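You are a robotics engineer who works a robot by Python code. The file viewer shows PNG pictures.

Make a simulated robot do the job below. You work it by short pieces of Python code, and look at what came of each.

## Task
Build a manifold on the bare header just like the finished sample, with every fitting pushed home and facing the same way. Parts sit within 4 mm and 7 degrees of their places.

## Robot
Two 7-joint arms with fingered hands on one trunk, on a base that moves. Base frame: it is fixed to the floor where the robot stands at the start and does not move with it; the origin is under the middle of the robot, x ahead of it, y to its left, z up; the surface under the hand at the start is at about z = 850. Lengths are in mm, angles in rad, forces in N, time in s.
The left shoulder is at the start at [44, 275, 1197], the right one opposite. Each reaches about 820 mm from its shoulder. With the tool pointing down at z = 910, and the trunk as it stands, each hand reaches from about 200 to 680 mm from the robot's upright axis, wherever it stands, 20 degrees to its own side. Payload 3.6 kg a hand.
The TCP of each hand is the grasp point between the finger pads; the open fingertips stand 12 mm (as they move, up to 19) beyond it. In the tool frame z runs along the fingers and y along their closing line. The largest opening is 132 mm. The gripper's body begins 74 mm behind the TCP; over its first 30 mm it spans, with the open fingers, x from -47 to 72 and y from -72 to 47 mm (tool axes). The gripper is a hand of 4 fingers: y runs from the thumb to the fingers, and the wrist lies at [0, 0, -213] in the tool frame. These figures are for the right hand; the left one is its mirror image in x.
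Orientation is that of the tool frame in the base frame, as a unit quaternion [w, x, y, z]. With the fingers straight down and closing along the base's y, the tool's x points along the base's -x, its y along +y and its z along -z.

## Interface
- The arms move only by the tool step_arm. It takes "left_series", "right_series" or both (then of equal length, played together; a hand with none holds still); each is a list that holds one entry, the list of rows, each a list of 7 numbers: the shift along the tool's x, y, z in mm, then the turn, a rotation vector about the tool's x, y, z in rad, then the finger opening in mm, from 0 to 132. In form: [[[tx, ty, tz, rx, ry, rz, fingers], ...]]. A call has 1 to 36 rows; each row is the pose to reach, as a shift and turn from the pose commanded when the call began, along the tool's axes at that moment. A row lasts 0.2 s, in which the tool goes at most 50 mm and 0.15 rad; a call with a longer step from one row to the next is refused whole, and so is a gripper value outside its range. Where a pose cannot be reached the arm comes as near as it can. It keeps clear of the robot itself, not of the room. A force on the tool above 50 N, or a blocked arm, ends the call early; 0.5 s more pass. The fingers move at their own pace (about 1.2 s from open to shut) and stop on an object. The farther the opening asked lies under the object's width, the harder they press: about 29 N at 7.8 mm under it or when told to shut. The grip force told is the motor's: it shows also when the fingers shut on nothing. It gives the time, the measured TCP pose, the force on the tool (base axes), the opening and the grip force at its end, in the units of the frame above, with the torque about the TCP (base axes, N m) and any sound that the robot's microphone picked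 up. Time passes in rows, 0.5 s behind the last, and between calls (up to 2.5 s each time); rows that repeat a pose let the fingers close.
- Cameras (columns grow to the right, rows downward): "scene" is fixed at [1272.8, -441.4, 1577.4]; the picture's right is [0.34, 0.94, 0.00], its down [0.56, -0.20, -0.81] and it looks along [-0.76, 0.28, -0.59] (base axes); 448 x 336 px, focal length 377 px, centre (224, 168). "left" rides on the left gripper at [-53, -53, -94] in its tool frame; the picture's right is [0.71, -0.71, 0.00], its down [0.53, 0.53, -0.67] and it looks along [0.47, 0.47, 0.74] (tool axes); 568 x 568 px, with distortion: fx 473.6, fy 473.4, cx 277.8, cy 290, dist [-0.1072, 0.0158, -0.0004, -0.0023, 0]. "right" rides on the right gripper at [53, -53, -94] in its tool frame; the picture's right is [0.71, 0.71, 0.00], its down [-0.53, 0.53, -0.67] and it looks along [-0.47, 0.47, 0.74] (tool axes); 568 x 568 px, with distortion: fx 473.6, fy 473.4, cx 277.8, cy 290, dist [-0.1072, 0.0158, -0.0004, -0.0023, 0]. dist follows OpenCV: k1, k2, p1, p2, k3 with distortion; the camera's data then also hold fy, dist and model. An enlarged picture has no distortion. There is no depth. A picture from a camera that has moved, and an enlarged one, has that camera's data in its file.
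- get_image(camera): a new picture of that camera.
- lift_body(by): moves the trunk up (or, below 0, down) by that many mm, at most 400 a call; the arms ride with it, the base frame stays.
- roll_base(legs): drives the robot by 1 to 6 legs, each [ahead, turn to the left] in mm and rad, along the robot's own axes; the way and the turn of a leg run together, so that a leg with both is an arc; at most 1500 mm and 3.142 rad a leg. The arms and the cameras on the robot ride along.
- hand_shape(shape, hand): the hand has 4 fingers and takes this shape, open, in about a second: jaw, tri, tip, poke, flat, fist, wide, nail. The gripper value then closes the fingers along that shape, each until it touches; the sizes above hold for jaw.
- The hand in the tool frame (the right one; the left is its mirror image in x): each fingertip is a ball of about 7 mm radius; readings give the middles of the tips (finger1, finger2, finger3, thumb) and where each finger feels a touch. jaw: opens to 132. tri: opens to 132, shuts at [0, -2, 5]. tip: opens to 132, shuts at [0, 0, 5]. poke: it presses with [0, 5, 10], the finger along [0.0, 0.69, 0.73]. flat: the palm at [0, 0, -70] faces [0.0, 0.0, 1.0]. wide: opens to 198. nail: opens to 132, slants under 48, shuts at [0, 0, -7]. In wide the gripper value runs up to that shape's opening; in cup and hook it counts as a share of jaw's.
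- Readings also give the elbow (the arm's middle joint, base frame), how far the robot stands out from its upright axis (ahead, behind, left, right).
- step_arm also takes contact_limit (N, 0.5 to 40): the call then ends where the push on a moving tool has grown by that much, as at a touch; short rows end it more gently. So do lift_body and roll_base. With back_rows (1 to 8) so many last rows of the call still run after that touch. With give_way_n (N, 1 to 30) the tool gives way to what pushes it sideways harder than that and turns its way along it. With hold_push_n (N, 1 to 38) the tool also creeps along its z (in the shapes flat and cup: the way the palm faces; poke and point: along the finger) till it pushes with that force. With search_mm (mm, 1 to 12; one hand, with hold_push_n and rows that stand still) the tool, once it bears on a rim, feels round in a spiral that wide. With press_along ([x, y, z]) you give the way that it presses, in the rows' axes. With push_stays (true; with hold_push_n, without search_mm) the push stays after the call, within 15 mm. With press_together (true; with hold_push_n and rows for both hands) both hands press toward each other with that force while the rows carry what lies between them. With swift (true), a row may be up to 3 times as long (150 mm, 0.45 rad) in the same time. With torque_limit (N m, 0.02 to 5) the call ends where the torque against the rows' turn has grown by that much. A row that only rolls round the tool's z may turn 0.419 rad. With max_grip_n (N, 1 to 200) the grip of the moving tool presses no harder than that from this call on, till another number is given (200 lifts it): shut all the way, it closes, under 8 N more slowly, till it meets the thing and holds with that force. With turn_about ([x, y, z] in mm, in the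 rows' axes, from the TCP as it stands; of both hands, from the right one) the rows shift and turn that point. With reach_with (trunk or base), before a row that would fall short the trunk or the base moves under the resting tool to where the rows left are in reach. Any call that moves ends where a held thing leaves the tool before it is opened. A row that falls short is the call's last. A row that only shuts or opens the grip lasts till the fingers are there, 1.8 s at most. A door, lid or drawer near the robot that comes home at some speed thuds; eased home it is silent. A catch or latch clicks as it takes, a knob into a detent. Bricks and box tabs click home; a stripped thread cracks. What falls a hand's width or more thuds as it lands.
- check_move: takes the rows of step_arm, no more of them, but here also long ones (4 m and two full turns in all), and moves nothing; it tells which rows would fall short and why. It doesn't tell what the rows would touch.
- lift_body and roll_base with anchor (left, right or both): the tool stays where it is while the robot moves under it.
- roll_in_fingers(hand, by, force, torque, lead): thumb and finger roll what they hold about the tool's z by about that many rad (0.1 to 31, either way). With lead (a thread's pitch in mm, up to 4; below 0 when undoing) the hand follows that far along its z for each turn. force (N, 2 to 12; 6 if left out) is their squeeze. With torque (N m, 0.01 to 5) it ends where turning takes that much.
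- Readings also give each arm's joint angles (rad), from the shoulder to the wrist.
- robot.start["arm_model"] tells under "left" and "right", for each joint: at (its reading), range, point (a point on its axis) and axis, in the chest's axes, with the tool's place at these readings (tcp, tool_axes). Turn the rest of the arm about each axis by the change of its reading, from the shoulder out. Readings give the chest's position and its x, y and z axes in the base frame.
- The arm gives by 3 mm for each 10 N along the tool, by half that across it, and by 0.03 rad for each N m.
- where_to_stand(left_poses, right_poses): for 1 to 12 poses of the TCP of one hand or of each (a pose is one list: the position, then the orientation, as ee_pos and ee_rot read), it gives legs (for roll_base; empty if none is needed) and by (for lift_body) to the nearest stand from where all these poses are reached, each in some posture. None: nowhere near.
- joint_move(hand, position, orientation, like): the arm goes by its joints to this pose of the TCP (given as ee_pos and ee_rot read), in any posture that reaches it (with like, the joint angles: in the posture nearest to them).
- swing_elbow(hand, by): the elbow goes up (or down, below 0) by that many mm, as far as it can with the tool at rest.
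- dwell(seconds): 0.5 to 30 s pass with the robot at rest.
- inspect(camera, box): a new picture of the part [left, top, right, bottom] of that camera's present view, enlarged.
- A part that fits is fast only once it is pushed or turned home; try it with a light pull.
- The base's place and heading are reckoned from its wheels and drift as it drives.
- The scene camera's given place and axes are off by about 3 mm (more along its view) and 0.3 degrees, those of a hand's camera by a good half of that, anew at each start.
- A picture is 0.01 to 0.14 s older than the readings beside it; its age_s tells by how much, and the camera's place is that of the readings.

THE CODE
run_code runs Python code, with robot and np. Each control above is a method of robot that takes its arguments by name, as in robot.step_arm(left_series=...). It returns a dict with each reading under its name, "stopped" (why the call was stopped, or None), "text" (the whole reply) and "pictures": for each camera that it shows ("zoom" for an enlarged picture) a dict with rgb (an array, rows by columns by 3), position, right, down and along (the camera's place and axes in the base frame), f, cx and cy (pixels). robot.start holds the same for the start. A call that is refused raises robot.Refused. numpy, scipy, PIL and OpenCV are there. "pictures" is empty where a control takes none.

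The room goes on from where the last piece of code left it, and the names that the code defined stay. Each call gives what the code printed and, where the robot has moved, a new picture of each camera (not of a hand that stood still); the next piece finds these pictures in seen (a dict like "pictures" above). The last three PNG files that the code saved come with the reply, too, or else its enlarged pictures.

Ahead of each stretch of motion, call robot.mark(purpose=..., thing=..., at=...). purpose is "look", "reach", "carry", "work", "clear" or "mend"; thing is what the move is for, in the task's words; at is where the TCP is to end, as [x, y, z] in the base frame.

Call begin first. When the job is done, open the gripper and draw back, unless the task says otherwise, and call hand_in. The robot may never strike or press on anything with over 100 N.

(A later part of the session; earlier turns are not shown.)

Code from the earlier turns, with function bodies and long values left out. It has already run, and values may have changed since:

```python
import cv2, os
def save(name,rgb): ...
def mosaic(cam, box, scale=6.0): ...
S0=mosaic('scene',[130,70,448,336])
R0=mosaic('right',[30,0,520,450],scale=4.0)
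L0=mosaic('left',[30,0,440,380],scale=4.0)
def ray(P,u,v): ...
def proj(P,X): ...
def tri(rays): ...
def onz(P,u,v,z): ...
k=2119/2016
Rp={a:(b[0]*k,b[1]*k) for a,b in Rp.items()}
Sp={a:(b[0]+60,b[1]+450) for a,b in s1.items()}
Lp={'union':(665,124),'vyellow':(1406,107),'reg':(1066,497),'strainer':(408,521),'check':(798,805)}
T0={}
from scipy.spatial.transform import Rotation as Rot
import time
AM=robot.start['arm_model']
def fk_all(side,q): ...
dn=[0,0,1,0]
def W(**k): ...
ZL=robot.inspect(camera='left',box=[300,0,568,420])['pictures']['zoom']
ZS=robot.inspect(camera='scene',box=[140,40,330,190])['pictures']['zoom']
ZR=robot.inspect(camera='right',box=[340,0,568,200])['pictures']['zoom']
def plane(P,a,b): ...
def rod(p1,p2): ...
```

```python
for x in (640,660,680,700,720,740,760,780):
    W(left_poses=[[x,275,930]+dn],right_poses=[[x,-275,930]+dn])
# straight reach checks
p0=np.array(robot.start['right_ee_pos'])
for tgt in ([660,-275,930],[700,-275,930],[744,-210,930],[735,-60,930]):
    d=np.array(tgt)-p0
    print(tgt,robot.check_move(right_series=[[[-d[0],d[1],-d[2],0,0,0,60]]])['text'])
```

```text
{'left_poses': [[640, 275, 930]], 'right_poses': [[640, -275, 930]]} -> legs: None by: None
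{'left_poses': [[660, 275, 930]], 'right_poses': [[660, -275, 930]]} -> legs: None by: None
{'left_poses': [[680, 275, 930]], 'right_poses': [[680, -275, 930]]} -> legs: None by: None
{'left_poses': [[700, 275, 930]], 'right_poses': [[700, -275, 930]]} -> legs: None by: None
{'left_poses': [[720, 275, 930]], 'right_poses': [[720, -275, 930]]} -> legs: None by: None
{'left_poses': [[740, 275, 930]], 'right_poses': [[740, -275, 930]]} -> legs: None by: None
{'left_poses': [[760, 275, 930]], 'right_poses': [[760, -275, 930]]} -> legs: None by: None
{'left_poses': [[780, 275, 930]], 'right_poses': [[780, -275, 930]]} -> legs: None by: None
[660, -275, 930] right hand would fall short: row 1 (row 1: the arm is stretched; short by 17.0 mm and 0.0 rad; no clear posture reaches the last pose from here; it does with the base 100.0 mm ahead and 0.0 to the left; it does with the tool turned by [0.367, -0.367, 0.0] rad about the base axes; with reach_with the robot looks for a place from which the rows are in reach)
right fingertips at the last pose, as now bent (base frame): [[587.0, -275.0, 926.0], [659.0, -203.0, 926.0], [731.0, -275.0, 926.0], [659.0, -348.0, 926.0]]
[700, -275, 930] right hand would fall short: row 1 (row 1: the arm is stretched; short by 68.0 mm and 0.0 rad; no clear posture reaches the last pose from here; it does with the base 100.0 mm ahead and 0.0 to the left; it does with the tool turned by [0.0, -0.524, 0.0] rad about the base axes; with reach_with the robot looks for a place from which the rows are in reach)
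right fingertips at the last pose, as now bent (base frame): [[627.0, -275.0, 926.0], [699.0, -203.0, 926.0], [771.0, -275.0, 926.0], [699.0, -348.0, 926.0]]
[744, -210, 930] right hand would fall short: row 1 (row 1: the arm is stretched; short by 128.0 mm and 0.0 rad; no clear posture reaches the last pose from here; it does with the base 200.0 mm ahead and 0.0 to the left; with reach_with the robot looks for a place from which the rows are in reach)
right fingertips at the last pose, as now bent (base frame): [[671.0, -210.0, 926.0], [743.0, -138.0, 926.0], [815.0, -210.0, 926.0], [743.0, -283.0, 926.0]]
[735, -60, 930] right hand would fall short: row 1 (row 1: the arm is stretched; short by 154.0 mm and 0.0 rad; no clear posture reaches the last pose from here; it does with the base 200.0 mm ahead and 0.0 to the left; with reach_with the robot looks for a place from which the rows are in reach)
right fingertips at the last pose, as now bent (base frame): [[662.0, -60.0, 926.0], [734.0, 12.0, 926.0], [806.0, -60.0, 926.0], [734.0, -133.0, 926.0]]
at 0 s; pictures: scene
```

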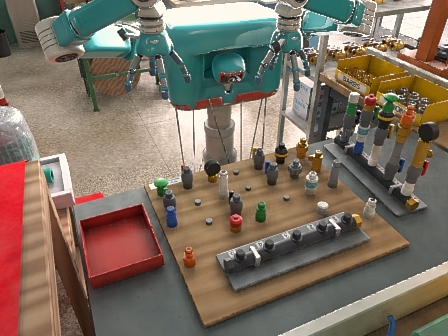

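```python
def Rz(a): c,s=np.cos(a),np.sin(a); return np.array([[c,-s,0],[s,c,0],[0,0,1]])
RD=np.diag([-1.,1,-1])
def Rtool(yaw): return Rz(yaw)@RD
def quat(R): x,y,z,w=Rot.from_matrix(R).as_quat(); return [w,x,y,z]
def q2R(q): return Rot.from_quat([q[1],q[2],q[3],q[0]]).as_matrix()
CH0=np.array(robot.start['chest position']); CA0=np.array(robot.start['chest axes']).T
lim=np.array(AM['right']['range'])
def chest(bx,by,h,lift): return Rz(h)@(CH0+[0,0,lift])+[bx,by,0], Rz(h)@CA0
def ik(p,R,cp,cR,q0,side='right',it=150):
    pc=cR.T@(np.array(p)-cp); Rc=cR.T@R; q=np.array(q0,float)
    mid=lim.mean(1); half=(lim[:,1]-lim[:,0])/2
    for i in range(it):
        t,Rr,pts,axs=fk_all(side,q)
        e=np.r_[(pc-t)/300,Rot.from_matrix(Rc@Rr.T).as_rotvec()]
        J=np.vstack([np.cross(axs,t-pts).T/300,axs.T])
        Jp=J.T@np.linalg.inv(J@J.T+1e-4*np.eye(6))
        g=-((q-mid)/half)**7*0.2
        dq=Jp@e+(np.eye(7)-Jp@J)@g
        m=np.abs(dq).max()
        if m>0.3: dq*=0.3/m
        q=np.clip(q+dq,lim[:,0],lim[:,1])
        if m<2e-3: break
    t,Rr,pts,axs=fk_all(side,q)
    return q,np.linalg.norm(pc-t),cR@pts[3]+cp
YAW=np.radians(-41.4)
keys={'wshort':(698,186,895),'check':(376,160,900),'reg':(382,78,900),'vyellow':(388,-3,900),'vy_up':(388,-3,1010),'gauge':(401,-160,905),'g_up':(401,-160,1050),'vred':(406,-241,900),'spr':(410,-320,900),'spr_up':(410,-320,1050),'orange':(687,-315,890),'p5':(744,-210,940),'p5t':(744,-210,1120),'p1':(725,89,935),'p1t':(725,89,1160)}
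for st in [(0,0,np.radians(60),130),(0,0,np.radians(50),130),(0,0,np.radians(75),130)]:
    cp,cR=chest(*st); print(st)
    q=np.array([0.8,1.0,-0.5,1.2,-0.8,1.2,2.0])
    for n,p in keys.items():
        q,e,el=ik(p,Rtool(YAW),cp,cR,q); print('  ',n,q.round(2),round(e,1),el.round(0))
qq=quat(Rtool(YAW))
W(right_poses=[list(keys[n])+qq for n in ['wshort','check','vyellow','gauge','g_up','spr','spr_up','orange','p5','p5t','p1','p1t']])
```

```text
(0, 0, np.float64(1.0471975511965976), 130)
   wshort [ 1.44  0.89 -2.51  0.93 -0.45  0.73  3.  ] 0.0 [ 541.   43. 1304.]
   check [ 1.02  1.03 -1.56  2.1   1.07 -1.17  1.59] 0.0 [ 558.  -28. 1238.]
   reg [ 0.83  1.23 -1.52  2.32  0.9  -1.18  1.61] 0.0 [ 568. -104. 1240.]
   vyellow [ 0.51  1.43 -1.38  2.47  0.73 -1.14  1.55] 0.0 [ 560. -189. 1253.]
   vy_up [ 0.02  1.51 -0.43  2.51  1.15 -1.44  1.37] 62.3 [ 540. -251. 1273.]
   gauge [-0.5   1.79 -0.83  2.51  0.35 -0.73  1.53] 0.0 [ 518. -286. 1351.]
   g_up [ 0.16  2.57 -1.43  2.51  0.84 -0.27  1.12] 145.1 [ 417. -232. 1549.]
   vred [-0.16  1.9  -1.5   2.41 -0.23 -0.52  1.94] 0.0 [ 519. -275. 1377.]
   spr [-0.32  1.9  -1.58  2.24 -0.84 -0.46  2.45] 0.0 [ 514. -281. 1380.]
   spr_up [-0.59  2.43 -1.6   2.47 -1.62 -0.6   3.  ] 0.0 [ 493. -175. 1500.]
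   orange [-1.15  2.42 -0.38  1.6  -1.75 -0.4   3.  ] 222.9 [ 537. -124. 1429.]
   p5 [-1.15  2.57 -0.5   1.5  -1.82 -0.51  3.  ] 143.0 [ 529.  -84. 1436.]
   p5t [-1.15  2.57 -0.99  1.56 -1.93 -1.02  3.  ] 65.7 [ 528.  -96. 1444.]
   p1 [-1.15  2.57 -0.31  1.5  -1.76 -0.32  3.  ] 184.7 [ 529.  -79. 1435.]
   p1t [-0.87  2.57 -0.58  1.94 -1.81 -0.57  3.  ] 219.5 [ 509.  -96. 1479.]
(0, 0, np.float64(0.8726646259971648), 130)
   wshort [ 1.22  0.57 -1.85  0.33 -0.98  1.12  3.  ] 0.0 [ 492.   16. 1219.]
   check [ 0.15 -0.07 -0.21  1.98 -2.86  2.01  3.  ] 65.6 [253. -92. 999.]
   reg [-0.03 -0.   -0.16  2.19 -2.86  2.01  3.  ] 61.6 [ 235. -151.  990.]
   vyellow [-0.21  0.06 -0.03  2.34 -2.86  2.01  3.  ] 44.9 [ 217. -209.  994.]
   vy_up [ 0.14  0.05  0.02  2.51 -2.86  2.01  3.  ] 150.9 [ 285. -121.  997.]
   gauge [-0.55  0.16  0.36  2.45 -2.75  1.96  2.92] 0.0 [ 171. -313. 1033.]
   g_up [-0.5   0.68  0.61  2.51 -2.01  2.01  3.  ] 57.6 [ 303. -390. 1098.]
   vred [-0.71  0.19  0.57  2.38 -2.57  1.82  2.75] 0.0 [ 144. -354. 1066.]
   spr [-0.81  0.21  0.76  2.26 -2.42  1.72  2.56] 0.0 [ 127. -377. 1092.]
   spr_up [-0.99  0.51  1.08  2.5  -1.88  1.91  2.89] 0.0 [ 167. -451. 1176.]
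   orange [-0.29  1.02  0.38  1.24 -2.07  1.44  2.59] 0.0 [ 408. -374. 1153.]
   p5 [ 0.06  1.12  0.15  1.15 -2.06  1.55  2.75] 0.0 [ 474. -313. 1172.]
   p5t [ 0.41  1.88 -0.73  1.31 -1.18  1.34  2.81] 0.0 [ 485. -327. 1389.]
   p1 [ 0.72  0.67 -0.09  0.91 -2.5   1.66  3.  ] 0.0 [ 501.  -94. 1145.]
   p1t [ 1.01  0.93 -0.22  1.1  -2.22  2.01  3.  ] 12.1 [ 545. -103. 1252.]
(0, 0, np.float64(1.3089969389957472), 130)
   wshort [ 1.45  1.29 -2.57  1.29 -0.49  0.51  3.  ] 31.2 [ 572.   79. 1347.]
   check [ 0.72  1.32 -1.43  2.32  0.91 -1.15  1.76] 0.0 [ 585.   12. 1248.]
   reg [ 0.2   1.44 -1.08  2.49  0.72 -1.18  1.69] 0.0 [ 585.  -84. 1242.]
   vyellow [-0.44  1.5  -0.67  2.51  0.53 -1.09  1.59] 20.2 [ 566. -172. 1268.]
   vy_up [ 0.16  2.4  -1.18  2.51  0.73 -0.6   1.75] 212.6 [ 501. -112. 1516.]
   gauge [-0.36  1.8  -1.48  2.49 -0.44 -0.72  2.28] 0.0 [ 572. -150. 1351.]
   g_up [ 0.14  2.57 -2.12  2.51 -0.86 -0.22  2.44] 119.1 [ 456. -130. 1549.]
   vred [-0.53  1.75 -1.57  2.31 -0.86 -0.71  2.58] 0.0 [ 566. -170. 1343.]
   spr [-0.67  1.67 -1.6   2.09 -1.19 -0.76  2.85] 0.0 [ 556. -196. 1330.]
   spr_up [-0.68  2.03 -1.97  2.31 -1.61 -0.98  3.  ] 0.0 [ 558. -130. 1423.]
   orange [ 0.33  1.59 -2.57  1.23 -1.93 -0.8   3.  ] 21.9 [ 585. -114. 1292.]
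   p5 [-0.63  1.93 -0.99  1.39 -2.86 -0.44  3.  ] 29.3 [ 570. -128. 1386.]
   p5t [-1.15  2.49 -1.19  1.54 -1.94 -1.12  3.  ] 59.2 [ 543.   19. 1445.]
   p1 [-1.15  2.57 -0.39  1.58 -1.74 -0.37  3.  ] 87.9 [ 532.   59. 1435.]
   p1t [-0.98  2.57 -0.97  1.99 -1.81 -0.89  3.  ] 200.2 [ 525.   36. 1468.]
{'right_poses': [[698, 186, 895], [376, 160, 900], [388, -3, 900], [401, -160, 905], [401, -160, 1050], [410, -320, 900], [410, -320, 1050], [687, -315, 890], [744, -210, 940], [744, -210, 1120], [725, 89, 935], [725, 89, 1160]]} -> legs: None by: None
at 0 s; pictures: scene
```

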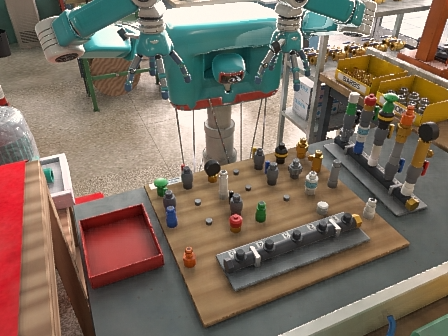

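```python
m=AM['right']; PT=np.array(m['point']); AX=np.array(m['axis']); AX/=np.linalg.norm(AX,axis=1)[:,None]; AT=np.array(m['at']); RT0=np.array(m['tool_axes']).T
def rotb(a,th):
    K=np.array([[0,-a[2],a[1]],[a[2],0,-a[0]],[-a[1],a[0],0]])
    return np.eye(3)+np.sin(th)[:,None,None]*K+(1-np.cos(th))[:,None,None]*(K@K)
def fkb(Q,n=7):
    N=len(Q);R=np.tile(np.eye(3),(N,1,1));t=np.zeros((N,3));P=[];A=[]
    for i in range(n):
        P.append(R@PT[i]+t);A.append(R@AX[i])
        Ri=rotb(AX[i],Q[:,i]-AT[i]); t=np.einsum('nij,nj->ni',R,PT[i]-Ri@PT[i])+t; R=R@Ri
    return R,t,np.stack(P,1),np.stack(A,1)
def sweep(p,R,cp,cR,q3s=np.linspace(-2.2,1.4,19)):
    pc=cR.T@(np.array(p,float)-cp); Rc=cR.T@R; w=pc-Rc[:,2]*213
    N=len(q3s); Q=np.tile([0.4,0.9,0,1.5,-1.5,1.5,1.0],(N,1)); Q[:,2]=q3s
    for it in range(25):
        Rr,t,P,A=fkb(Q,4); wp=Rr@PT[5]+t
        J=np.stack([np.cross(A[:,i],wp-P[:,i]) for i in (0,1,3)],2); e=w-wp
        dq=np.linalg.solve(J.transpose(0,2,1)@J+200*np.eye(3),np.einsum('nji,nj->ni',J,e)[...,None])[...,0]
        dq*=np.minimum(1,0.4/np.maximum(np.abs(dq).max(1),1e-9))[:,None]
        Q[:,[0,1,3]]+=dq; Q[:,3]=np.clip(Q[:,3],0.2,2.9)
    ep=np.linalg.norm(e,axis=1)
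    for it in range(15):
        Rr,t,P,A=fkb(Q); er=Rot.from_matrix(Rc@(Rr@RT0).transpose(0,2,1)).as_rotvec()
        J=A[:,4:].transpose(0,2,1)
        dq=np.linalg.solve(J.transpose(0,2,1)@J+1e-3*np.eye(3),np.einsum('nji,nj->ni',J,er)[...,None])[...,0]
        dq*=np.minimum(1,0.6/np.maximum(np.abs(dq).max(1),1e-9))[:,None]; Q[:,4:]+=dq
    Q[:,6]=(Q[:,6]+np.pi)%(2*np.pi)-np.pi
    mar=np.minimum(Q-lim[:,0],lim[:,1]-Q); mar[:,3]=np.minimum(mar[:,3],Q[:,3]-0.55)
    mm=mar.min(1); mm[(ep>1)|(np.linalg.norm(er,axis=1)>0.02)]=-9
    return Q,mm,mar.argmin(1),P[:,3]@cR.T+cp
YAW=np.radians(48.6)
keys={'wshort':(698,186,895),'check':(376,160,900),'reg':(382,78,900),'vyellow':(388,-3,900),'vy_up':(388,-3,1000),'gauge':(401,-160,905),'g_up':(401,-160,1000),'vred_up':(406,-241,1000),'spr':(410,-320,900),'spr_up':(410,-320,1000),'orange':(687,-315,890),'p5':(744,-210,940),'p5t':(744,-210,1120),'p1':(725,89,935),'p1t':(725,89,1160),'p3t':(735,-60,1180)}
res=[]
t0=time.time()
for by in (0,-75,-150,60):
  for h in (40,50,60,75,90):
    for lift in (80,140,200):
        bx={40:10,50:10,60:15,75:40,90:75}[h]
        cp,cR=chest(bx,by,np.radians(h),lift)
        ms={n:sweep(p,Rtool(YAW),cp,cR)[1].max() for n,p in keys.items()}
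        res.append((min(ms.values()),bx,by,h,lift,sorted((round(v,2),n) for n,v in ms.items())[:4]))
res.sort(key=lambda r:-r[0])
for r in res[:14]: print(round(r[0],2),r[1:5],[(float(a),b) for a,b in r[5]])
print(time.time()-t0)
```

```text
0.01 (10, 60, 50, 200) [(0.01, 'g_up'), (0.01, 'vy_up'), (0.03, 'wshort'), (0.12, 'vred_up')]
-0.06 (15, 0, 60, 200) [(-0.06, 'g_up'), (-0.02, 'vy_up'), (0.03, 'vred_up'), (0.19, 'spr_up')]
-0.09 (15, 60, 60, 200) [(-0.09, 'vy_up'), (-0.02, 'g_up'), (0.14, 'vred_up'), (0.18, 'gauge')]
-0.13 (10, 60, 50, 140) [(-0.13, 'g_up'), (-0.13, 'vy_up'), (0.01, 'vred_up'), (0.11, 'gauge')]
-0.15 (10, 60, 40, 80) [(-0.15, 'g_up'), (-0.07, 'vy_up'), (-0.06, 'vred_up'), (0.01, 'gauge')]
-0.16 (40, -75, 75, 200) [(-0.16, 'g_up'), (-0.08, 'vred_up'), (-0.08, 'vy_up'), (0.07, 'gauge')]
-0.16 (10, 0, 50, 140) [(-0.16, 'g_up'), (-0.09, 'wshort'), (-0.08, 'vred_up'), (-0.02, 'vy_up')]
-0.16 (40, -150, 75, 200) [(-0.16, 'g_up'), (-0.15, 'vred_up'), (-0.07, 'spr_up'), (-0.02, 'wshort')]
-0.18 (40, 0, 75, 200) [(-0.18, 'vy_up'), (-0.09, 'g_up'), (0.02, 'gauge'), (0.07, 'vyellow')]
-0.19 (40, 60, 75, 200) [(-0.19, 'vy_up'), (0.01, 'vyellow'), (0.02, 'g_up'), (0.09, 'reg')]
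-0.23 (15, -75, 60, 140) [(-0.23, 'g_up'), (-0.21, 'vred_up'), (-0.09, 'spr_up'), (-0.05, 'wshort')]
-0.23 (75, 0, 90, 200) [(-0.23, 'vy_up'), (-0.15, 'vyellow'), (-0.02, 'reg'), (0.01, 'g_up')]
-0.23 (10, 60, 50, 80) [(-0.23, 'g_up'), (-0.22, 'vy_up'), (-0.06, 'vred_up'), (-0.05, 'gauge')]
-0.23 (15, 0, 60, 140) [(-0.23, 'g_up'), (-0.16, 'vy_up'), (-0.1, 'vred_up'), (0.03, 'gauge')]
17.000575304031372
at 0 s; pictures: none, as the robot has not moved
```

```python
k1={'wshort':(698,186,895),'p5':(744,-210,935),'p1':(725,89,935),'vblue_up':(476,4,1010),'wlong_up':(486,-156,1030),'union_up':(470,82,1000),'blue':(545,-324,895)}
k2={'check':(376,160,900),'reg_up':(382,78,990),'vyellow':(388,-3,900),'vy_up':(400,-3,985),'gauge':(401,-160,905),'g_up':(415,-160,985),'vred_up':(416,-241,985),'spr_up':(420,-320,985),'orange':(687,-315,890),'cap':(641,75,875),'p5':(744,-210,985),'p5t':(744,-210,1120),'p1':(725,89,985),'p1t':(725,89,1160),'p3t':(735,-60,1180)}
for bx,by,h in [(0,0,52),(0,0,56),(0,0,60),(0,0,65),(0,0,70),(20,35,55),(-20,-12,60),(0,50,58)]:
    for kk,lifts in ((k1,(100,150,200)),(k2,(180,215))):
        for lift in lifts:
            cp,cR=chest(bx,by,np.radians(h),lift)
            ms={n:sweep(p,Rtool(YAW),cp,cR)[1].max() for n,p in kk.items()}
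            print((bx,by,h),'L1' if kk is k1 else 'L2',lift,[(round(float(v),2),n) for v,n in sorted((v,n) for n,v in ms.items())[:4]])
cp,cR=chest(0,0,np.radians(60),210)
for n,p in {**k1,**k2}.items():
    Q,mm,am,el=sweep(p,Rtool(YAW),cp,cR); i=mm.argmax(); ok=np.where(mm>0)[0]
    print(n,Q[i].round(2),round(mm[i],2),el[i].round(0), 'q3 range',(Q[ok,2].min().round(1),Q[ok,2].max().round(1)) if len(ok) else None)
```

```text
(0, 0, 52) L1 100 [(0.03, 'wlong_up'), (0.16, 'wshort'), (0.17, 'vblue_up'), (0.31, 'union_up')]
(0, 0, 52) L1 150 [(-0.17, 'wshort'), (0.09, 'wlong_up'), (0.22, 'vblue_up'), (0.37, 'union_up')]
(0, 0, 52) L1 200 [(-9.0, 'wshort'), (0.17, 'wlong_up'), (0.2, 'p1'), (0.3, 'vblue_up')]
(0, 0, 52) L2 180 [(0.02, 'g_up'), (0.07, 'vred_up'), (0.11, 'vy_up'), (0.2, 'gauge')]
(0, 0, 52) L2 215 [(0.11, 'g_up'), (0.16, 'vred_up'), (0.19, 'vy_up'), (0.28, 'spr_up')]
(0, 0, 56) L1 100 [(-0.0, 'wlong_up'), (0.12, 'vblue_up'), (0.25, 'union_up'), (0.34, 'wshort')]
(0, 0, 56) L1 150 [(0.08, 'wlong_up'), (0.14, 'wshort'), (0.17, 'vblue_up'), (0.31, 'union_up')]
(0, 0, 56) L1 200 [(-9.0, 'wshort'), (0.16, 'wlong_up'), (0.25, 'vblue_up'), (0.35, 'p1')]
(0, 0, 56) L2 180 [(0.01, 'g_up'), (0.06, 'vy_up'), (0.07, 'vred_up'), (0.18, 'reg_up')]
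(0, 0, 56) L2 215 [(0.09, 'g_up'), (0.14, 'vy_up'), (0.15, 'vred_up'), (0.23, 'reg_up')]
(0, 0, 60) L1 100 [(-0.03, 'wlong_up'), (0.07, 'vblue_up'), (0.2, 'union_up'), (0.48, 'wshort')]
(0, 0, 60) L1 150 [(0.03, 'wlong_up'), (0.12, 'vblue_up'), (0.26, 'union_up'), (0.32, 'wshort')]
(0, 0, 60) L1 200 [(0.05, 'wshort'), (0.12, 'wlong_up'), (0.21, 'vblue_up'), (0.35, 'union_up')]
(0, 0, 60) L2 180 [(-0.02, 'g_up'), (0.02, 'vy_up'), (0.06, 'vred_up'), (0.12, 'reg_up')]
(0, 0, 60) L2 215 [(0.08, 'g_up'), (0.11, 'vy_up'), (0.15, 'vred_up'), (0.21, 'reg_up')]
(0, 0, 65) L1 100 [(-0.02, 'wlong_up'), (0.01, 'vblue_up'), (0.13, 'union_up'), (0.56, 'blue')]
(0, 0, 65) L1 150 [(0.03, 'wlong_up'), (0.08, 'vblue_up'), (0.19, 'union_up'), (0.48, 'wshort')]
(0, 0, 65) L1 200 [(0.11, 'wlong_up'), (0.16, 'vblue_up'), (0.28, 'wshort'), (0.28, 'union_up')]
(0, 0, 65) L2 180 [(-0.03, 'vy_up'), (-0.02, 'g_up'), (0.06, 'reg_up'), (0.08, 'vred_up')]
(0, 0, 65) L2 215 [(0.06, 'vy_up'), (0.07, 'g_up'), (0.15, 'reg_up'), (0.16, 'vred_up')]
(0, 0, 70) L1 100 [(-0.05, 'vblue_up'), (-0.05, 'wlong_up'), (0.08, 'union_up'), (0.6, 'p5')]
(0, 0, 70) L1 150 [(0.02, 'wlong_up'), (0.02, 'vblue_up'), (0.13, 'union_up'), (0.6, 'wshort')]
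(0, 0, 70) L1 200 [(0.1, 'wlong_up'), (0.12, 'vblue_up'), (0.22, 'union_up'), (0.42, 'wshort')]
(0, 0, 70) L2 180 [(-0.07, 'vy_up'), (-0.02, 'g_up'), (0.01, 'reg_up'), (0.11, 'vred_up')]
(0, 0, 70) L2 215 [(0.02, 'vy_up'), (0.06, 'g_up'), (0.1, 'reg_up'), (0.16, 'gauge')]
(20, 35, 55) L1 100 [(-0.05, 'wlong_up'), (0.02, 'vblue_up'), (0.14, 'union_up'), (0.52, 'blue')]
(20, 35, 55) L1 150 [(0.01, 'wlong_up'), (0.07, 'vblue_up'), (0.2, 'union_up'), (0.45, 'wshort')]
(20, 35, 55) L1 200 [(0.1, 'wlong_up'), (0.16, 'vblue_up'), (0.23, 'wshort'), (0.29, 'union_up')]
(20, 35, 55) L2 180 [(-0.03, 'g_up'), (-0.02, 'vy_up'), (0.07, 'vred_up'), (0.08, 'reg_up')]
(20, 35, 55) L2 215 [(0.07, 'g_up'), (0.07, 'vy_up'), (0.15, 'vred_up'), (0.16, 'reg_up')]
(-20, -12, 60) L1 100 [(0.04, 'wlong_up'), (0.15, 'vblue_up'), (0.28, 'wshort'), (0.28, 'union_up')]
(-20, -12, 60) L1 150 [(0.05, 'wshort'), (0.09, 'wlong_up'), (0.2, 'vblue_up'), (0.34, 'union_up')]
(-20, -12, 60) L1 200 [(-9.0, 'wshort'), (0.16, 'wlong_up'), (0.27, 'p1'), (0.28, 'vblue_up')]
(-20, -12, 60) L2 180 [(0.03, 'g_up'), (0.08, 'vy_up'), (0.09, 'vred_up'), (0.19, 'reg_up')]
(-20, -12, 60) L2 215 [(0.12, 'g_up'), (0.17, 'vy_up'), (0.18, 'vred_up'), (0.27, 'reg_up')]
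(0, 50, 58) L1 100 [(0.01, 'wlong_up'), (0.02, 'vblue_up'), (0.12, 'union_up'), (0.56, 'blue')]
(0, 50, 58) L1 150 [(0.09, 'vblue_up'), (0.09, 'wlong_up'), (0.19, 'union_up'), (0.47, 'wshort')]
(0, 50, 58) L1 200 [(0.17, 'vblue_up'), (0.17, 'wlong_up'), (0.26, 'wshort'), (0.27, 'union_up')]
(0, 50, 58) L2 180 [(-0.02, 'vy_up'), (0.02, 'g_up'), (0.04, 'reg_up'), (0.14, 'vred_up')]
(0, 50, 58) L2 215 [(0.07, 'vy_up'), (0.12, 'g_up'), (0.13, 'reg_up'), (0.22, 'gauge')]
wshort [ 0.97  0.79 -1.6   0.52 -1.2   0.96  1.6 ] -0.03 [ 522.   18. 1265.] q3 range None
p5 [ 0.49  1.71 -1.6   1.2  -0.71  0.67  0.95] 0.65 [ 548. -235. 1409.] q3 range (np.float64(-2.2), np.float64(1.0))
p1 [ 1.    1.3  -1.6   1.14 -1.28  0.94  1.73] 0.59 [ 575.  -97. 1361.] q3 range (np.float64(-2.2), np.float64(0.4))
vblue_up [-0.22  1.17 -0.2   2.29 -2.15  1.51  2.43] 0.23 [ 491. -283. 1255.] q3 range (np.float64(-2.2), np.float64(0.0))
wlong_up [-0.7   0.53  0.6   2.38 -2.28  1.84  1.63] 0.14 [ 294. -364. 1185.] q3 range (np.float64(-2.2), np.float64(0.6))
union_up [ 0.1   1.   -0.4   2.15 -2.2   1.64  2.49] 0.36 [ 503. -206. 1209.] q3 range (np.float64(-2.0), np.float64(-0.2))
blue [-0.04  1.7  -1.6   1.66 -1.92 -0.1   2.11] 0.85 [ 525. -281. 1394.] q3 range (np.float64(-2.2), np.float64(1.2))
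check [ 0.3   0.68 -0.8   1.87 -2.48  1.54  2.66] 0.34 [ 462. -115. 1145.] q3 range (np.float64(-2.2), np.float64(-0.4))
reg_up [ 0.11  0.9  -0.6   2.32 -2.36  1.72  2.73] 0.19 [ 485. -192. 1181.] q3 range (np.float64(-2.2), np.float64(-0.4))
vyellow [-0.21  0.94 -0.6   2.2  -2.57  1.39  2.56] 0.29 [ 447. -276. 1189.] q3 range (np.float64(-2.2), np.float64(-0.2))
vy_up [-0.33  0.77 -0.2   2.42 -2.5   1.77  2.36] 0.09 [ 401. -290. 1163.] q3 range (np.float64(-2.2), np.float64(0.0))
gauge [-0.86  1.01 -0.2   2.24 -2.58  1.05  2.25] 0.27 [ 374. -397. 1282.] q3 range (np.float64(-1.0), np.float64(0.4))
g_up [-1.07  1.35  0.    2.44 -2.44  0.96  2.46] 0.07 [ 434. -383. 1382.] q3 range (np.float64(-0.4), np.float64(0.6))
vred_up [-1.02  0.25  0.6   2.37 -2.39  1.56  1.3 ] 0.14 [ 165. -382. 1221.] q3 range (np.float64(0.6), np.float64(1.0))
spr_up [ 0.3   1.93 -2.2   2.22 -0.91 -0.42  0.93] 0.3 [ 514. -277. 1469.] q3 range (np.float64(-2.2), np.float64(1.4))
orange [ 0.14  1.53 -1.6   1.04 -0.18  0.5   0.4 ] 0.49 [ 535. -258. 1343.] q3 range (np.float64(-2.2), np.float64(1.2))
cap [ 0.81  1.18 -1.6   1.28 -1.54  0.71  2.03] 0.73 [ 564. -100. 1305.] q3 range (np.float64(-2.2), np.float64(0.2))
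p5t [ 0.72  2.03 -1.6   1.41 -0.86  0.91  1.05] 0.53 [ 511. -265. 1495.] q3 range (np.float64(-2.2), np.float64(0.8))
p1t [ 1.47  1.56 -1.8   1.38 -1.22  1.21  1.78] 0.77 [ 567. -135. 1466.] q3 range (np.float64(-2.2), np.float64(0.0))
p3t [-0.28  1.83  0.    1.46 -1.27  1.31  1.58] 0.69 [ 530. -254. 1457.] q3 range (np.float64(-2.2), np.float64(0.4))
at 0 s; pictures: none, as the robot has not moved
```

```python
from scipy.optimize import least_squares
from scipy.ndimage import map_coordinates, gaussian_filter
def rect(P,C,half=16,res=10,e1=(1,0,0),e2=(0,1,0),half2=None):
    half2=half2 or half
    a=np.arange(-half*res,half*res+1)/res; b=np.arange(-half2*res,half2*res+1)/res
    X=np.array(C,float)+a[None,:,None]*np.array(e1)+b[:,None,None]*np.array(e2)
    uv=proj(P,X).astype(np.float32)
    return cv2.remap(P['rgb'],uv[...,0],uv[...,1],cv2.INTER_CUBIC)
def fitcirc(P,C,r0,dr=0.8,srch=3.0,res=10,show=None):
    half=int(r0+srch+dr+3); im=rect(P,C,half,res); g=gaussian_filter(np.sqrt(im.astype(float)+5),(1.2,1.2,0))
    gy,gx=np.gradient(g,axis=(0,1)); th=np.linspace(0,2*np.pi,72,endpoint=False); c,s=np.cos(th),np.sin(th)
    o=np.arange(-srch,srch+.01,0.2); best=(-1,)
    for r in np.arange(r0-dr,r0+dr+.01,0.2):
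        x=np.rint((half+o[None,:,None]+r*c+0*o[:,None,None])*res).astype(int); y=np.rint((half+o[:,None,None]+r*s+0*o[None,:,None])*res).astype(int)
        v=np.linalg.norm(gx[y,x]*c[:,None]+gy[y,x]*s[:,None],axis=-1); sc=np.sqrt(v).mean(-1)
        i,j=np.unravel_index(sc.argmax(),sc.shape)
        if sc[i,j]>best[0]: best=(sc[i,j],o[j],o[i],r)
    _,x0,y0,r=best
    for it in range(2):
        rr=r+np.arange(-.5,.51,.05); x=(half+x0+rr[None]*c[:,None])*res; y=(half+y0+rr[None]*s[:,None])*res
        v=np.sqrt(sum((map_coordinates(gx[...,k],[y,x],order=1)*c[:,None]+map_coordinates(gy[...,k],[y,x],order=1)*s[:,None])**2 for k in range(3)))
        re=rr[v.argmax(1)]; px=x0+re*c; py=y0+re*s
        f=least_squares(lambda p:np.hypot(px-p[0],py-p[1])-p[2],[x0,y0,r],loss='soft_l1',f_scale=0.08); x0,y0,r=f.x
    if show is not None:
        v=im.copy(); cv2.circle(v,(int((half+x0)*res*16),int((half+y0)*res*16)),int(r*res*16),(255,0,255),1,cv2.LINE_AA,4); show.append(cv2.resize(v,(160,160),interpolation=cv2.INTER_AREA))
    X=np.array(C,float)+[x0,y0,0]
    return X,r,float(np.median(np.abs(f.fun)))
def sheet(ims,n=8):
    ims=list(ims)
    while len(ims)%n: ims.append(np.zeros_like(ims[0]))
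    return np.vstack([np.hstack(ims[i:i+n]) for i in range(0,len(ims),n)])
T0['filter']=onz(S0,*Sp['filter'],930); T0['glong']=onz(S0,*Sp['glong'],950.4)
RB={n:5.6 for n in T0}; RB.update(orange=3.8,vent=4.5,cap=10,A=7,B=7,C=7,D=7,F=7)
OBS0={}; sh=[]
for nm,P,D in (('S',S0,Sp),('R',R0,Rp),('L',L0,Lp)):
    for n in D:
        if n in 'ABCDF' or (nm=='R' and n=='union'): continue
        C=onz(P,*D[n],T0[n][2]); X,r,e=fitcirc(P,C,RB[n],dr=1.0,srch=1.6,show=sh); OBS0[nm,n]=proj(P,X); print(nm,n,(X-C).round(1)[:2],round(r,2),round(e,2),end=' | ')
save('fit.png',sheet(sh,9))
```

```text
S vgreen [-2. -1.] 6.98 0.11 | S blue [-0.1 -0.1] 6.72 0.04 | S vred [-1.6 -0.5] 6.98 0.17 | S wlong [-0.9  0.4] 6.58 0.05 | S vblack [-1.7  0.6] 6.75 0.05 | S green [-0.7  0.7] 6.71 0.05 | S vent [-1.   0.3] 5.97 0.06 | S orange [-0.   0.1] 4.39 0.05 | S vblue [-2.   1.2] 6.74 0.05 | S vyellow [-1.8  0.2] 7.03 0.15 | S p5 [-0.5 -0.8] 6.85 0.22 | S p4 [-0.3 -0.7] 6.88 0.21 | S reg [-2.   0.5] 7.08 0.15 | S check [-2.   0.7] 6.96 0.18 | S strainer [-1.1  1.9] 6.58 0.09 | S union [-1.8  0.6] 7.05 0.09 | S filter [-1.3  1.1] 6.62 0.05 | S glong [-1.7  2.3] 6.72 0.07 | S cap [-1.4  2.2] 11.08 0.09 | S wshort [-0.8  1.2] 6.6 0.05 | S p1 [-0.2  0.8] 6.98 0.12 | S p2 [-0.8  0.7] 6.99 0.16 | S p3 [-0.3  0.1] 6.9 0.2 | R vgreen [-0.6  0.4] 6.75 0.0 | R blue [-0.   0.1] 6.71 0.0 | R vred [0.  0.2] 6.77 0.01 | R wlong [0.1 0.2] 6.69 0.01 | R vblack [-0.3 -0.1] 6.73 0.0 | R green [ 0.  -0.2] 6.7 0.0 | R vent [0.7 0.6] 5.99 0.02 | R orange [ 0.2 -0.4] 4.4 0.01 | R vblue [0.3 0.5] 6.73 0.01 | R cap [0.2 1.7] 11.02 0.05 | R wshort [0.3 0.3] 6.6 0.04 | R p5 [1.1 1. ] 6.74 0.04 | R p4 [1.5 0.8] 6.8 0.06 | R p3 [1.7 1.2] 6.84 0.1 | R p2 [1.8 1.4] 6.9 0.16 | R p1 [1.7 2. ] 6.97 0.11 | L union [-0.2  0.1] 6.84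 0.0 | L vyellow [-0.1  0.3] 6.87 0.01 | L reg [1.6 0.6] 6.73 0.25 | L strainer [-0.2 -0. ] 6.86 0.0 | L check [-0. -0.] 6.92 0.01 |
at 0 s; pictures: fit.png
```

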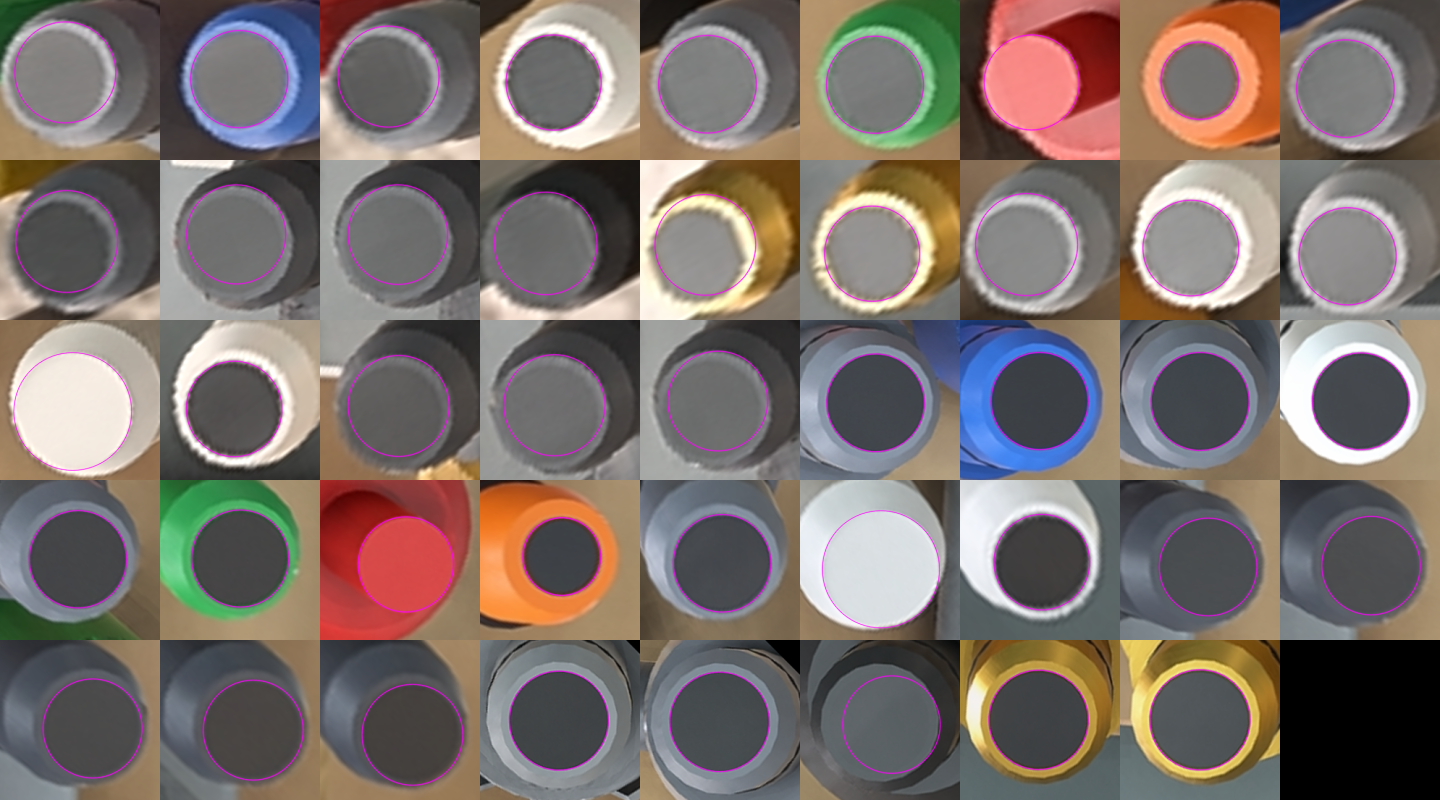

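```python
RB={n:6.75 for n in T0}; RB.update(orange=4.4,vent=6.0,cap=11.0)
OBS0={}; sh=[]
for nm,P,D in (('S',S0,Sp),('R',R0,Rp),('L',L0,Lp)):
    for n in D:
        if n in 'ABCDF' or (nm=='R' and n=='union'): continue
        C=onz(P,*D[n],T0[n][2]); X,r,e=fitcirc(P,C,RB[n],dr=0.1,srch=3.2,show=sh); OBS0[nm,n]=proj(P,X)
        if e>0.1 or abs(r-RB[n])>0.2: print(nm,n,round(r,2),round(e,2),end=' | ')
print()
PIC0={'S':S0,'R':R0,'L':L0}
T1={}
for n in Sp:
    rs=[ray(PIC0[c],*OBS0[c,n]) for c in 'SRL' if (c,n) in OBS0]
    if len(rs)>1: X,e=tri(rs); T1[n]=X; print(n,X.round(1),np.round(e,1))
T1['filter']=onz(S0,*OBS0['S','filter'],930); T1['glong']=onz(S0,*OBS0['S','glong'],950.4)
print(T1['filter'],T1['glong'])
def side(P,C,z0,z1,half=30,res=4):
    d=np.array(C[:2])-P['position'][:2]; d/=np.linalg.norm(d); e1=np.array([d[1],-d[0],0])
    zc=(z0+z1)/2; im=rect(P,[C[0],C[1],zc],half,res,e1,(0,0,-1),half2=int((z1-z0)/2)).copy()
    for z in range(int(z0)//10*10+10,int(z1),10):
        y=int((z1-z)*res); cv2.line(im,(0,y),(18,y),(255,255,0),1); cv2.line(im,(half*res-4,y),(half*res+4,y),(255,0,255),1); cv2.putText(im,str(z),(0,y-2),0,0.33,(255,255,255),1)
    for x in range(-20,21,10): cv2.line(im,((half+x)*res,0),((half+x)*res,12),(255,255,0),1)
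    return im
T1['gauge']=onz(S0,60+437,450+207,860); T1['spr']=onz(S0,60+128,450+293,860); print(T1['gauge'],T1['spr'])
names=['wshort','vblue','wlong','blue','union','vred','glong','filter','strainer','check','reg','gauge','orange','spr','vent','cap','p1','p3']
save('sides.png',sheet([side(S0,T1[n],840,970,half=32,res=3) for n in names],9))
```

```text
S vyellow 6.82 0.11 | S p5 7.29 0.14 | S p4 7.3 0.12 | S reg 7.29 0.17 | S check 6.54 0.1 | S p2 7.23 0.13 | S p3 7.28 0.13 | R p5 7.06 0.12 | R p4 7.09 0.11 | R p3 6.98 0.15 | R p2 7.06 0.13 | R p1 7.05 0.13 | L reg 6.93 0.21 | 
vgreen [ 495.6 -315.9  932. ] [0.7 0.7]
blue [ 545.2 -324.1  919. ] [0.8 0.8]
vred [ 405.9 -241.4  931.9] [0.6 0.6]
wlong [ 485.8 -156.2  951. ] [0.7 0.7]
vblack [ 570.5 -150.9  932. ] [0.8 0.8]
green [608.2 -94.7 919.1] [0.9 0.9]
vent [ 620.7 -172.2  908.8] [0.9 0.9]
orange [ 687.5 -315.6  910.9] [1. 1.]
vblue [475.8   3.5 932. ] [0.6 0.6]
vyellow [388.8  -3.3 932. ] [2.6 2.6]
p5 [ 744.5 -210.4  921. ] [0.6 0.6]
p4 [ 739.9 -135.6  921. ] [0.7 0.7]
reg [383.9  76.6 930.6] [1.9 1.9]
check [376.5 159.1 929. ] [1.7 1.7]
strainer [463. 164. 930.] [1.4 1.4]
union [468.6  82.9 921.8] [1.9 1.9]
cap [640.7  76.2 889. ] [0.9 0.9]
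wshort [698.4 186.1 919.3] [1. 1.]
p1 [725.9  89.3 921.4] [1. 1.]
p2 [730.6  13.9 921.2] [0.7 0.7]
p3 [735.3 -60.7 921. ] [0.7 0.7]
[552.53727703  91.33197537 930.        ] [548.99839872 170.0843197  950.4       ]
[ 397.45887067 -159.76504313  860.        ] [ 410.43424346 -323.94503232  860.        ]
at 0 s; pictures: sides.png
```

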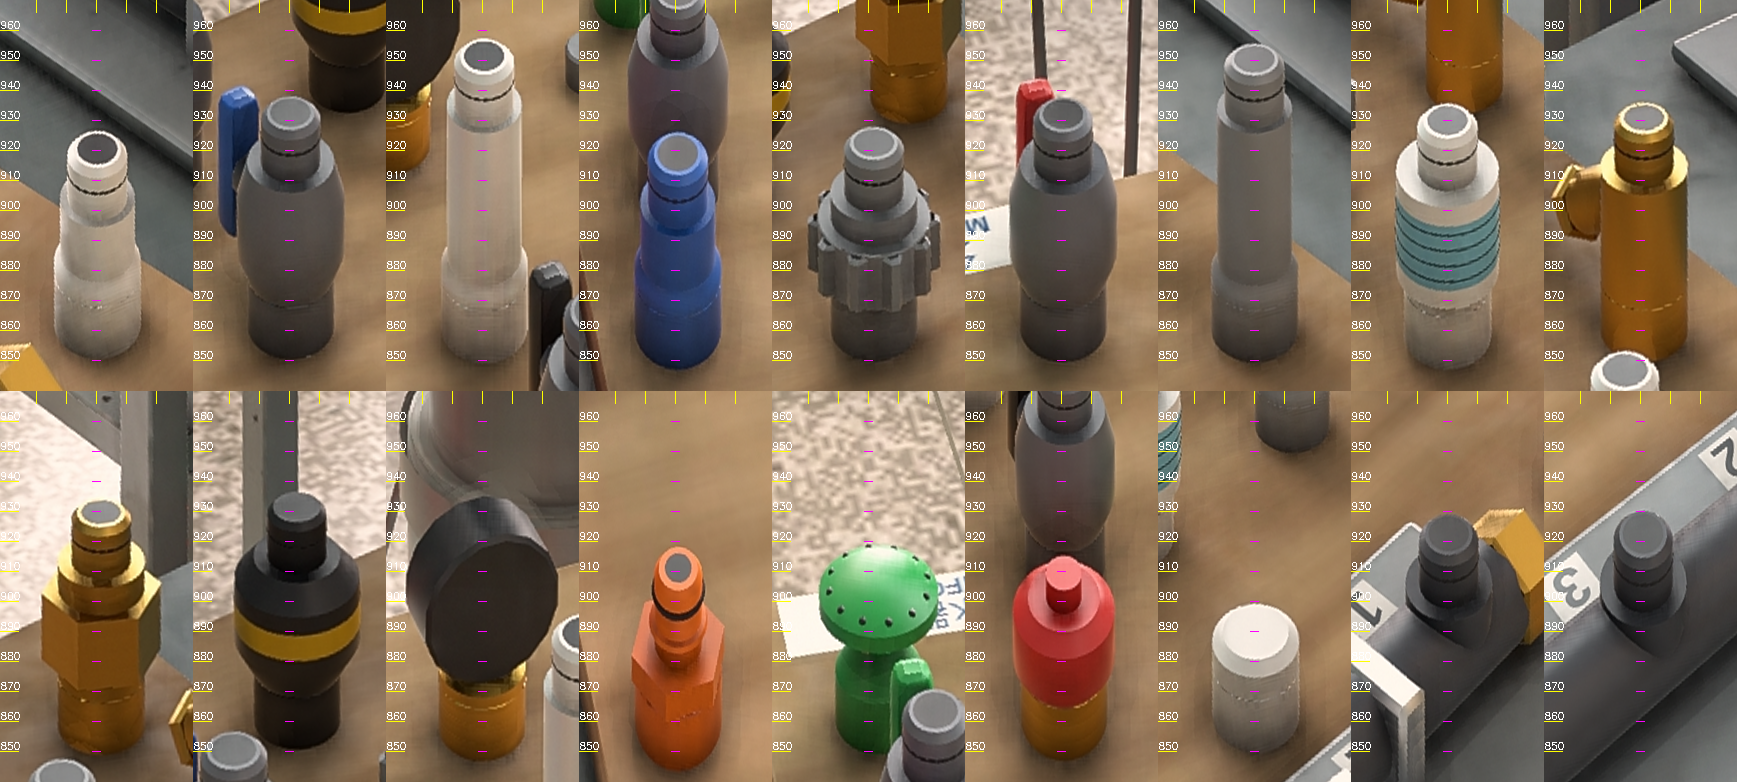

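```python
def brief(r,keys=('stopped','time','right_ee_pos','right_ee_rot','right_force','right_finger_gap','right_grip_force','right_joint angles','right_elbow')):
    print({k:r.get(k) for k in keys})
robot.mark(purpose='reach',thing='stand from which the right hand reaches the header and the fittings',at=[455,198,1360])
r=robot.lift_body(by=160); brief(r)
r=robot.roll_base(legs=[[0,1.047]]); print(r['text']); last=r
```

```text
{'stopped': None, 'time': 2.5, 'right_ee_pos': [399.8, -295.7, 1359.3], 'right_ee_rot': [-0.001, 0.0, 1.0, 0.001], 'right_force': [-0.2, 0.8, 0.9], 'right_finger_gap': 131.9, 'right_grip_force': 0.0, 'right_joint angles': [1.573, 1.239, -0.859, 1.787, -1.185, 2.016, 2.595], 'right_elbow': [243.9, -500.5, 1442.1]}
time: 8.4
left_ee_pos: [374.0, 185.0, 1337.2]
left_ee_rot: [-0.001, -0.206, 0.979, -0.001]
left_force: [0.2, 0.5, 0.8]
left_ft_torque: [-0.03, 0.03, 0.02]
left_finger_gap: 131.7
left_grip_force: 0.1
left_shape: jaw
left_fingertips: [[-72.3, 0.0, 4.9], [-0.1, 72.6, 5.3], [73.5, 0.4, 5.3], [-0.2, -73.3, 5.4]]
left_joint angles: [1.805, 0.552, -1.025, 1.47, -1.297, 1.888, -0.192]
left_elbow: [191.9, 390.6, 1456.5]
right_ee_pos: [492.6, -127.9, 1358.7]
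right_ee_rot: [-0.002, -0.207, 0.978, -0.001]
right_force: [0.1, 0.0, 0.9]
right_ft_torque: [-0.04, 0.05, -0.02]
right_finger_gap: 131.9
right_grip_force: 0.1
right_shape: jaw
right_fingertips: [[72.0, 0.1, 5.6], [0.3, 72.0, 4.9], [-72.3, -0.1, 4.8], [0.6, -73.3, 5.7]]
right_joint angles: [1.574, 1.237, -0.859, 1.787, -1.183, 2.016, 2.599]
right_elbow: [430.3, -375.0, 1441.7]
trunk travel left (down, up): [-609.0, 67.0]
robot x, y, heading: [6.0, -20.1, 0.415]
stands out: [499.0, 260.0, 368.0, 570.0]
chest position: [9.7, -19.4, 1332.0]
chest axes: [[0.9152, 0.4029, -0.0035], [-0.4029, 0.9152, -0.0001], [0.0031, 0.0015, 1.0]]
stops so far: 1
stopped in leg 1: the robot was blocked (base on something outside, ahead, 0.04 m up); the commanded pose is now the measured one
at 8 s; pictures: scene, right, left
```

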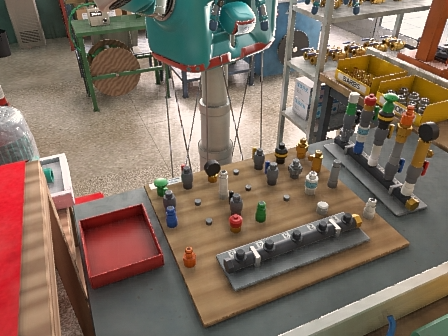

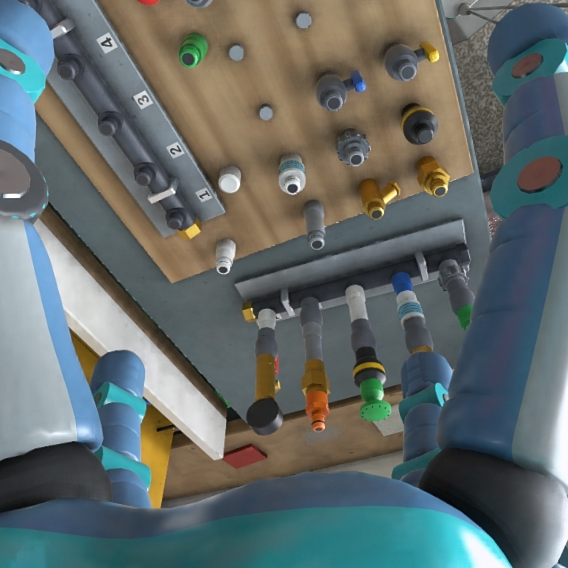

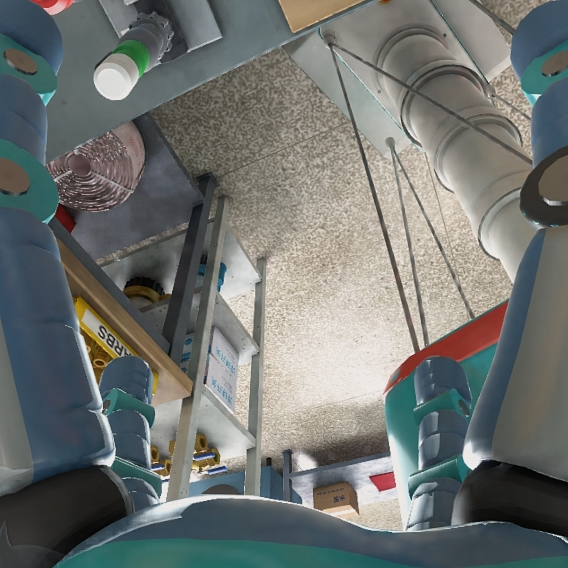

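```python
Z1=robot.inspect(camera='right',box=[400,0,568,168])['pictures']['zoom']
Z2=robot.inspect(camera='left',box=[260,0,520,260])['pictures']['zoom']
Z3=robot.inspect(camera='scene',box=[120,80,300,215])['pictures']['zoom']
print(Z1['position'],Z2['position'])
```

```text
[ 464.8 -197.5 1454.2] [ 445.7  157.3 1430.3]
at 8 s; pictures: 118_zoom.png, 119_zoom.png, 120_zoom.png
```

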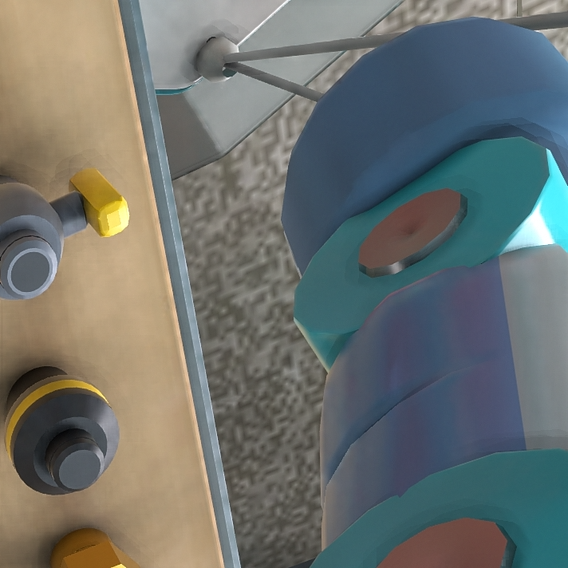

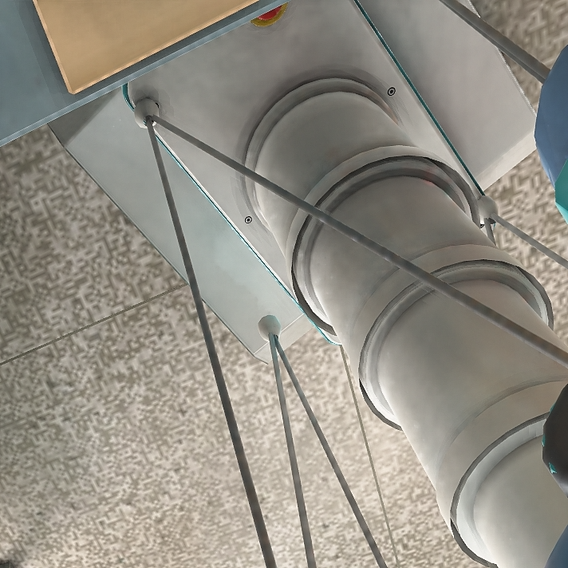

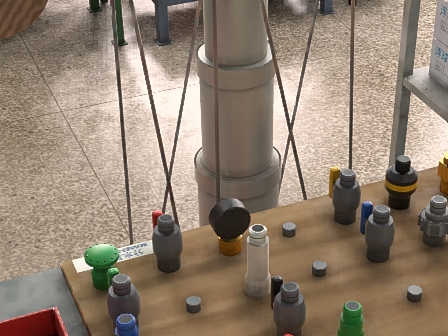

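```python
bx,by,h=last['robot x, y, heading']
def torob(X,b=(bx,by,h)): return (Rz(-b[2])@(np.array(X)-[b[0],b[1],0])).round(0)
def rr(P,u,v,b):
    o,d=ray(P,u,v); return Rz(-b[2])@(o-[b[0],b[1],0]),Rz(-b[2])@d
b0=(-1,2.2,-0.003); b1=(bx,by,h)
print('anchor FL',tri([rr(Z1,217,60,b1),rr(Z2,147,110,b1),rr(ZR,358,88,b0)]))
print('corner FL',tri([rr(Z1,220,157,b1),rr(Z2,50,125,b1)]))
print('anchor RL',tri([rr(Z2,269,326,b1),rr(ZL,325,247,b0)]))
for z in (60,100,150,200):
    print(z,[torob(onz(Z2,*uv,z)) for uv in [(50,125),(255,358),(272,360),(538,150),(465,0)]],[torob(onz(Z1,*uv,z)) for uv in [(220,157),(172,178)]],[torob(onz(ZR,*uv,z),b0) for uv in [(300,186),(250,105),(345,170)]])
# probe which stands the search regards as free
for p in ([725,89,930],[744,-210,930],[735,-60,930],[698,186,895],[800,-100,950],[760,-500,950]):
    W(right_poses=[p+dn])
```

```text
anchor FL (array([190.71089593,  96.27766265, 272.47398438]), [3.5849307068375884, 2.307950391336545, 1.562032153753997])
corner FL (array([219.27511946, 207.42478356, 145.29894467]), [14.680385021233805, 14.680385021233752])
anchor RL (array([-102.59194605,  147.77338803,  278.88757019]), [1.7077910427066663, 1.7077910427066525])
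60 [array([218., 217.,  60.]), array([-240.,  223.,   60.]), array([-261.,  206.,   60.]), array([-264., -223.,   60.]), array([ -40., -237.,   60.])] [array([196., 249.,  60.]), array([236., 234.,  60.])] [array([248., 230.,  60.]), array([246., 122.,  60.]), array([206., 249.,  60.])]
100 [array([225., 210., 100.]), array([-219.,  216.,  100.]), array([-240.,  200.,  100.]), array([-243., -217.,  100.]), array([ -25., -231.,  100.])] [array([200., 232., 100.]), array([239., 217., 100.])] [array([252., 211., 100.]), array([249., 107., 100.]), array([210., 230., 100.])]
150 [array([234., 202., 150.]), array([-193.,  207.,  150.]), array([-213.,  192.,  150.]), array([-216., -209.,  150.]), array([  -6., -223.,  150.])] [array([206., 211., 150.]), array([243., 196., 150.])] [array([256., 188., 150.]), array([253.,  88., 150.]), array([216., 206., 150.])]
200 [array([244., 193., 200.]), array([-167.,  198.,  200.]), array([-186.,  183.,  200.]), array([-189., -202.,  200.]), array([  13., -215.,  200.])] [array([211., 190., 200.]), array([247., 176., 200.])] [array([260., 164., 200.]), array([257.,  69., 200.]), array([222., 182., 200.])]
{'right_poses': [[725, 89, 930]]} -> legs: [[0.0, 1.047]] by: -100.0
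{'right_poses': [[744, -210, 930]]} -> legs: [[0.0, -1.571], [75.0, 0.0], [0.0, 2.618]] by: -100.0
{'right_poses': [[735, -60, 930]]} -> legs: [[0.0, 1.047]] by: -100.0
{'right_poses': [[698, 186, 895]]} -> legs: [[0.0, 1.047]] by: -100.0
{'right_poses': [[800, -100, 950]]} -> legs: [[0.0, -1.571], [75.0, 0.0], [0.0, 2.618]] by: -200.0
{'right_poses': [[760, -500, 950]]} -> legs: [[0.0, 1.326], [-309.2, 0.0], [0.0, -0.279]] by: -100.0
at 8 s; pictures: scene
```

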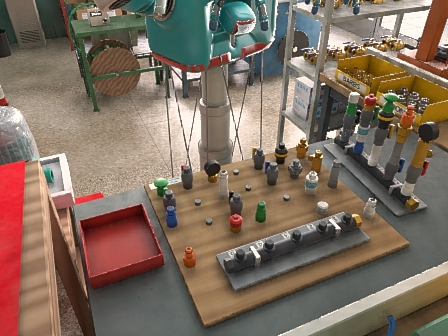

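```python
R1=mosaic('right',[40,0,500,450],scale=4.0)
L1=mosaic('left',[60,0,230,130],scale=4.0)
S1=mosaic('scene',[130,70,448,336])
print(R1['rgb'].shape,R1['cx'],R1['cy'])
save('R1s.png',R1['rgb'][900:1900,800:1950])
```

```text
(1916, 1985, 3) 1021.7457968424188 1244.5675164572115
at 8 s; pictures: R1s.png
```

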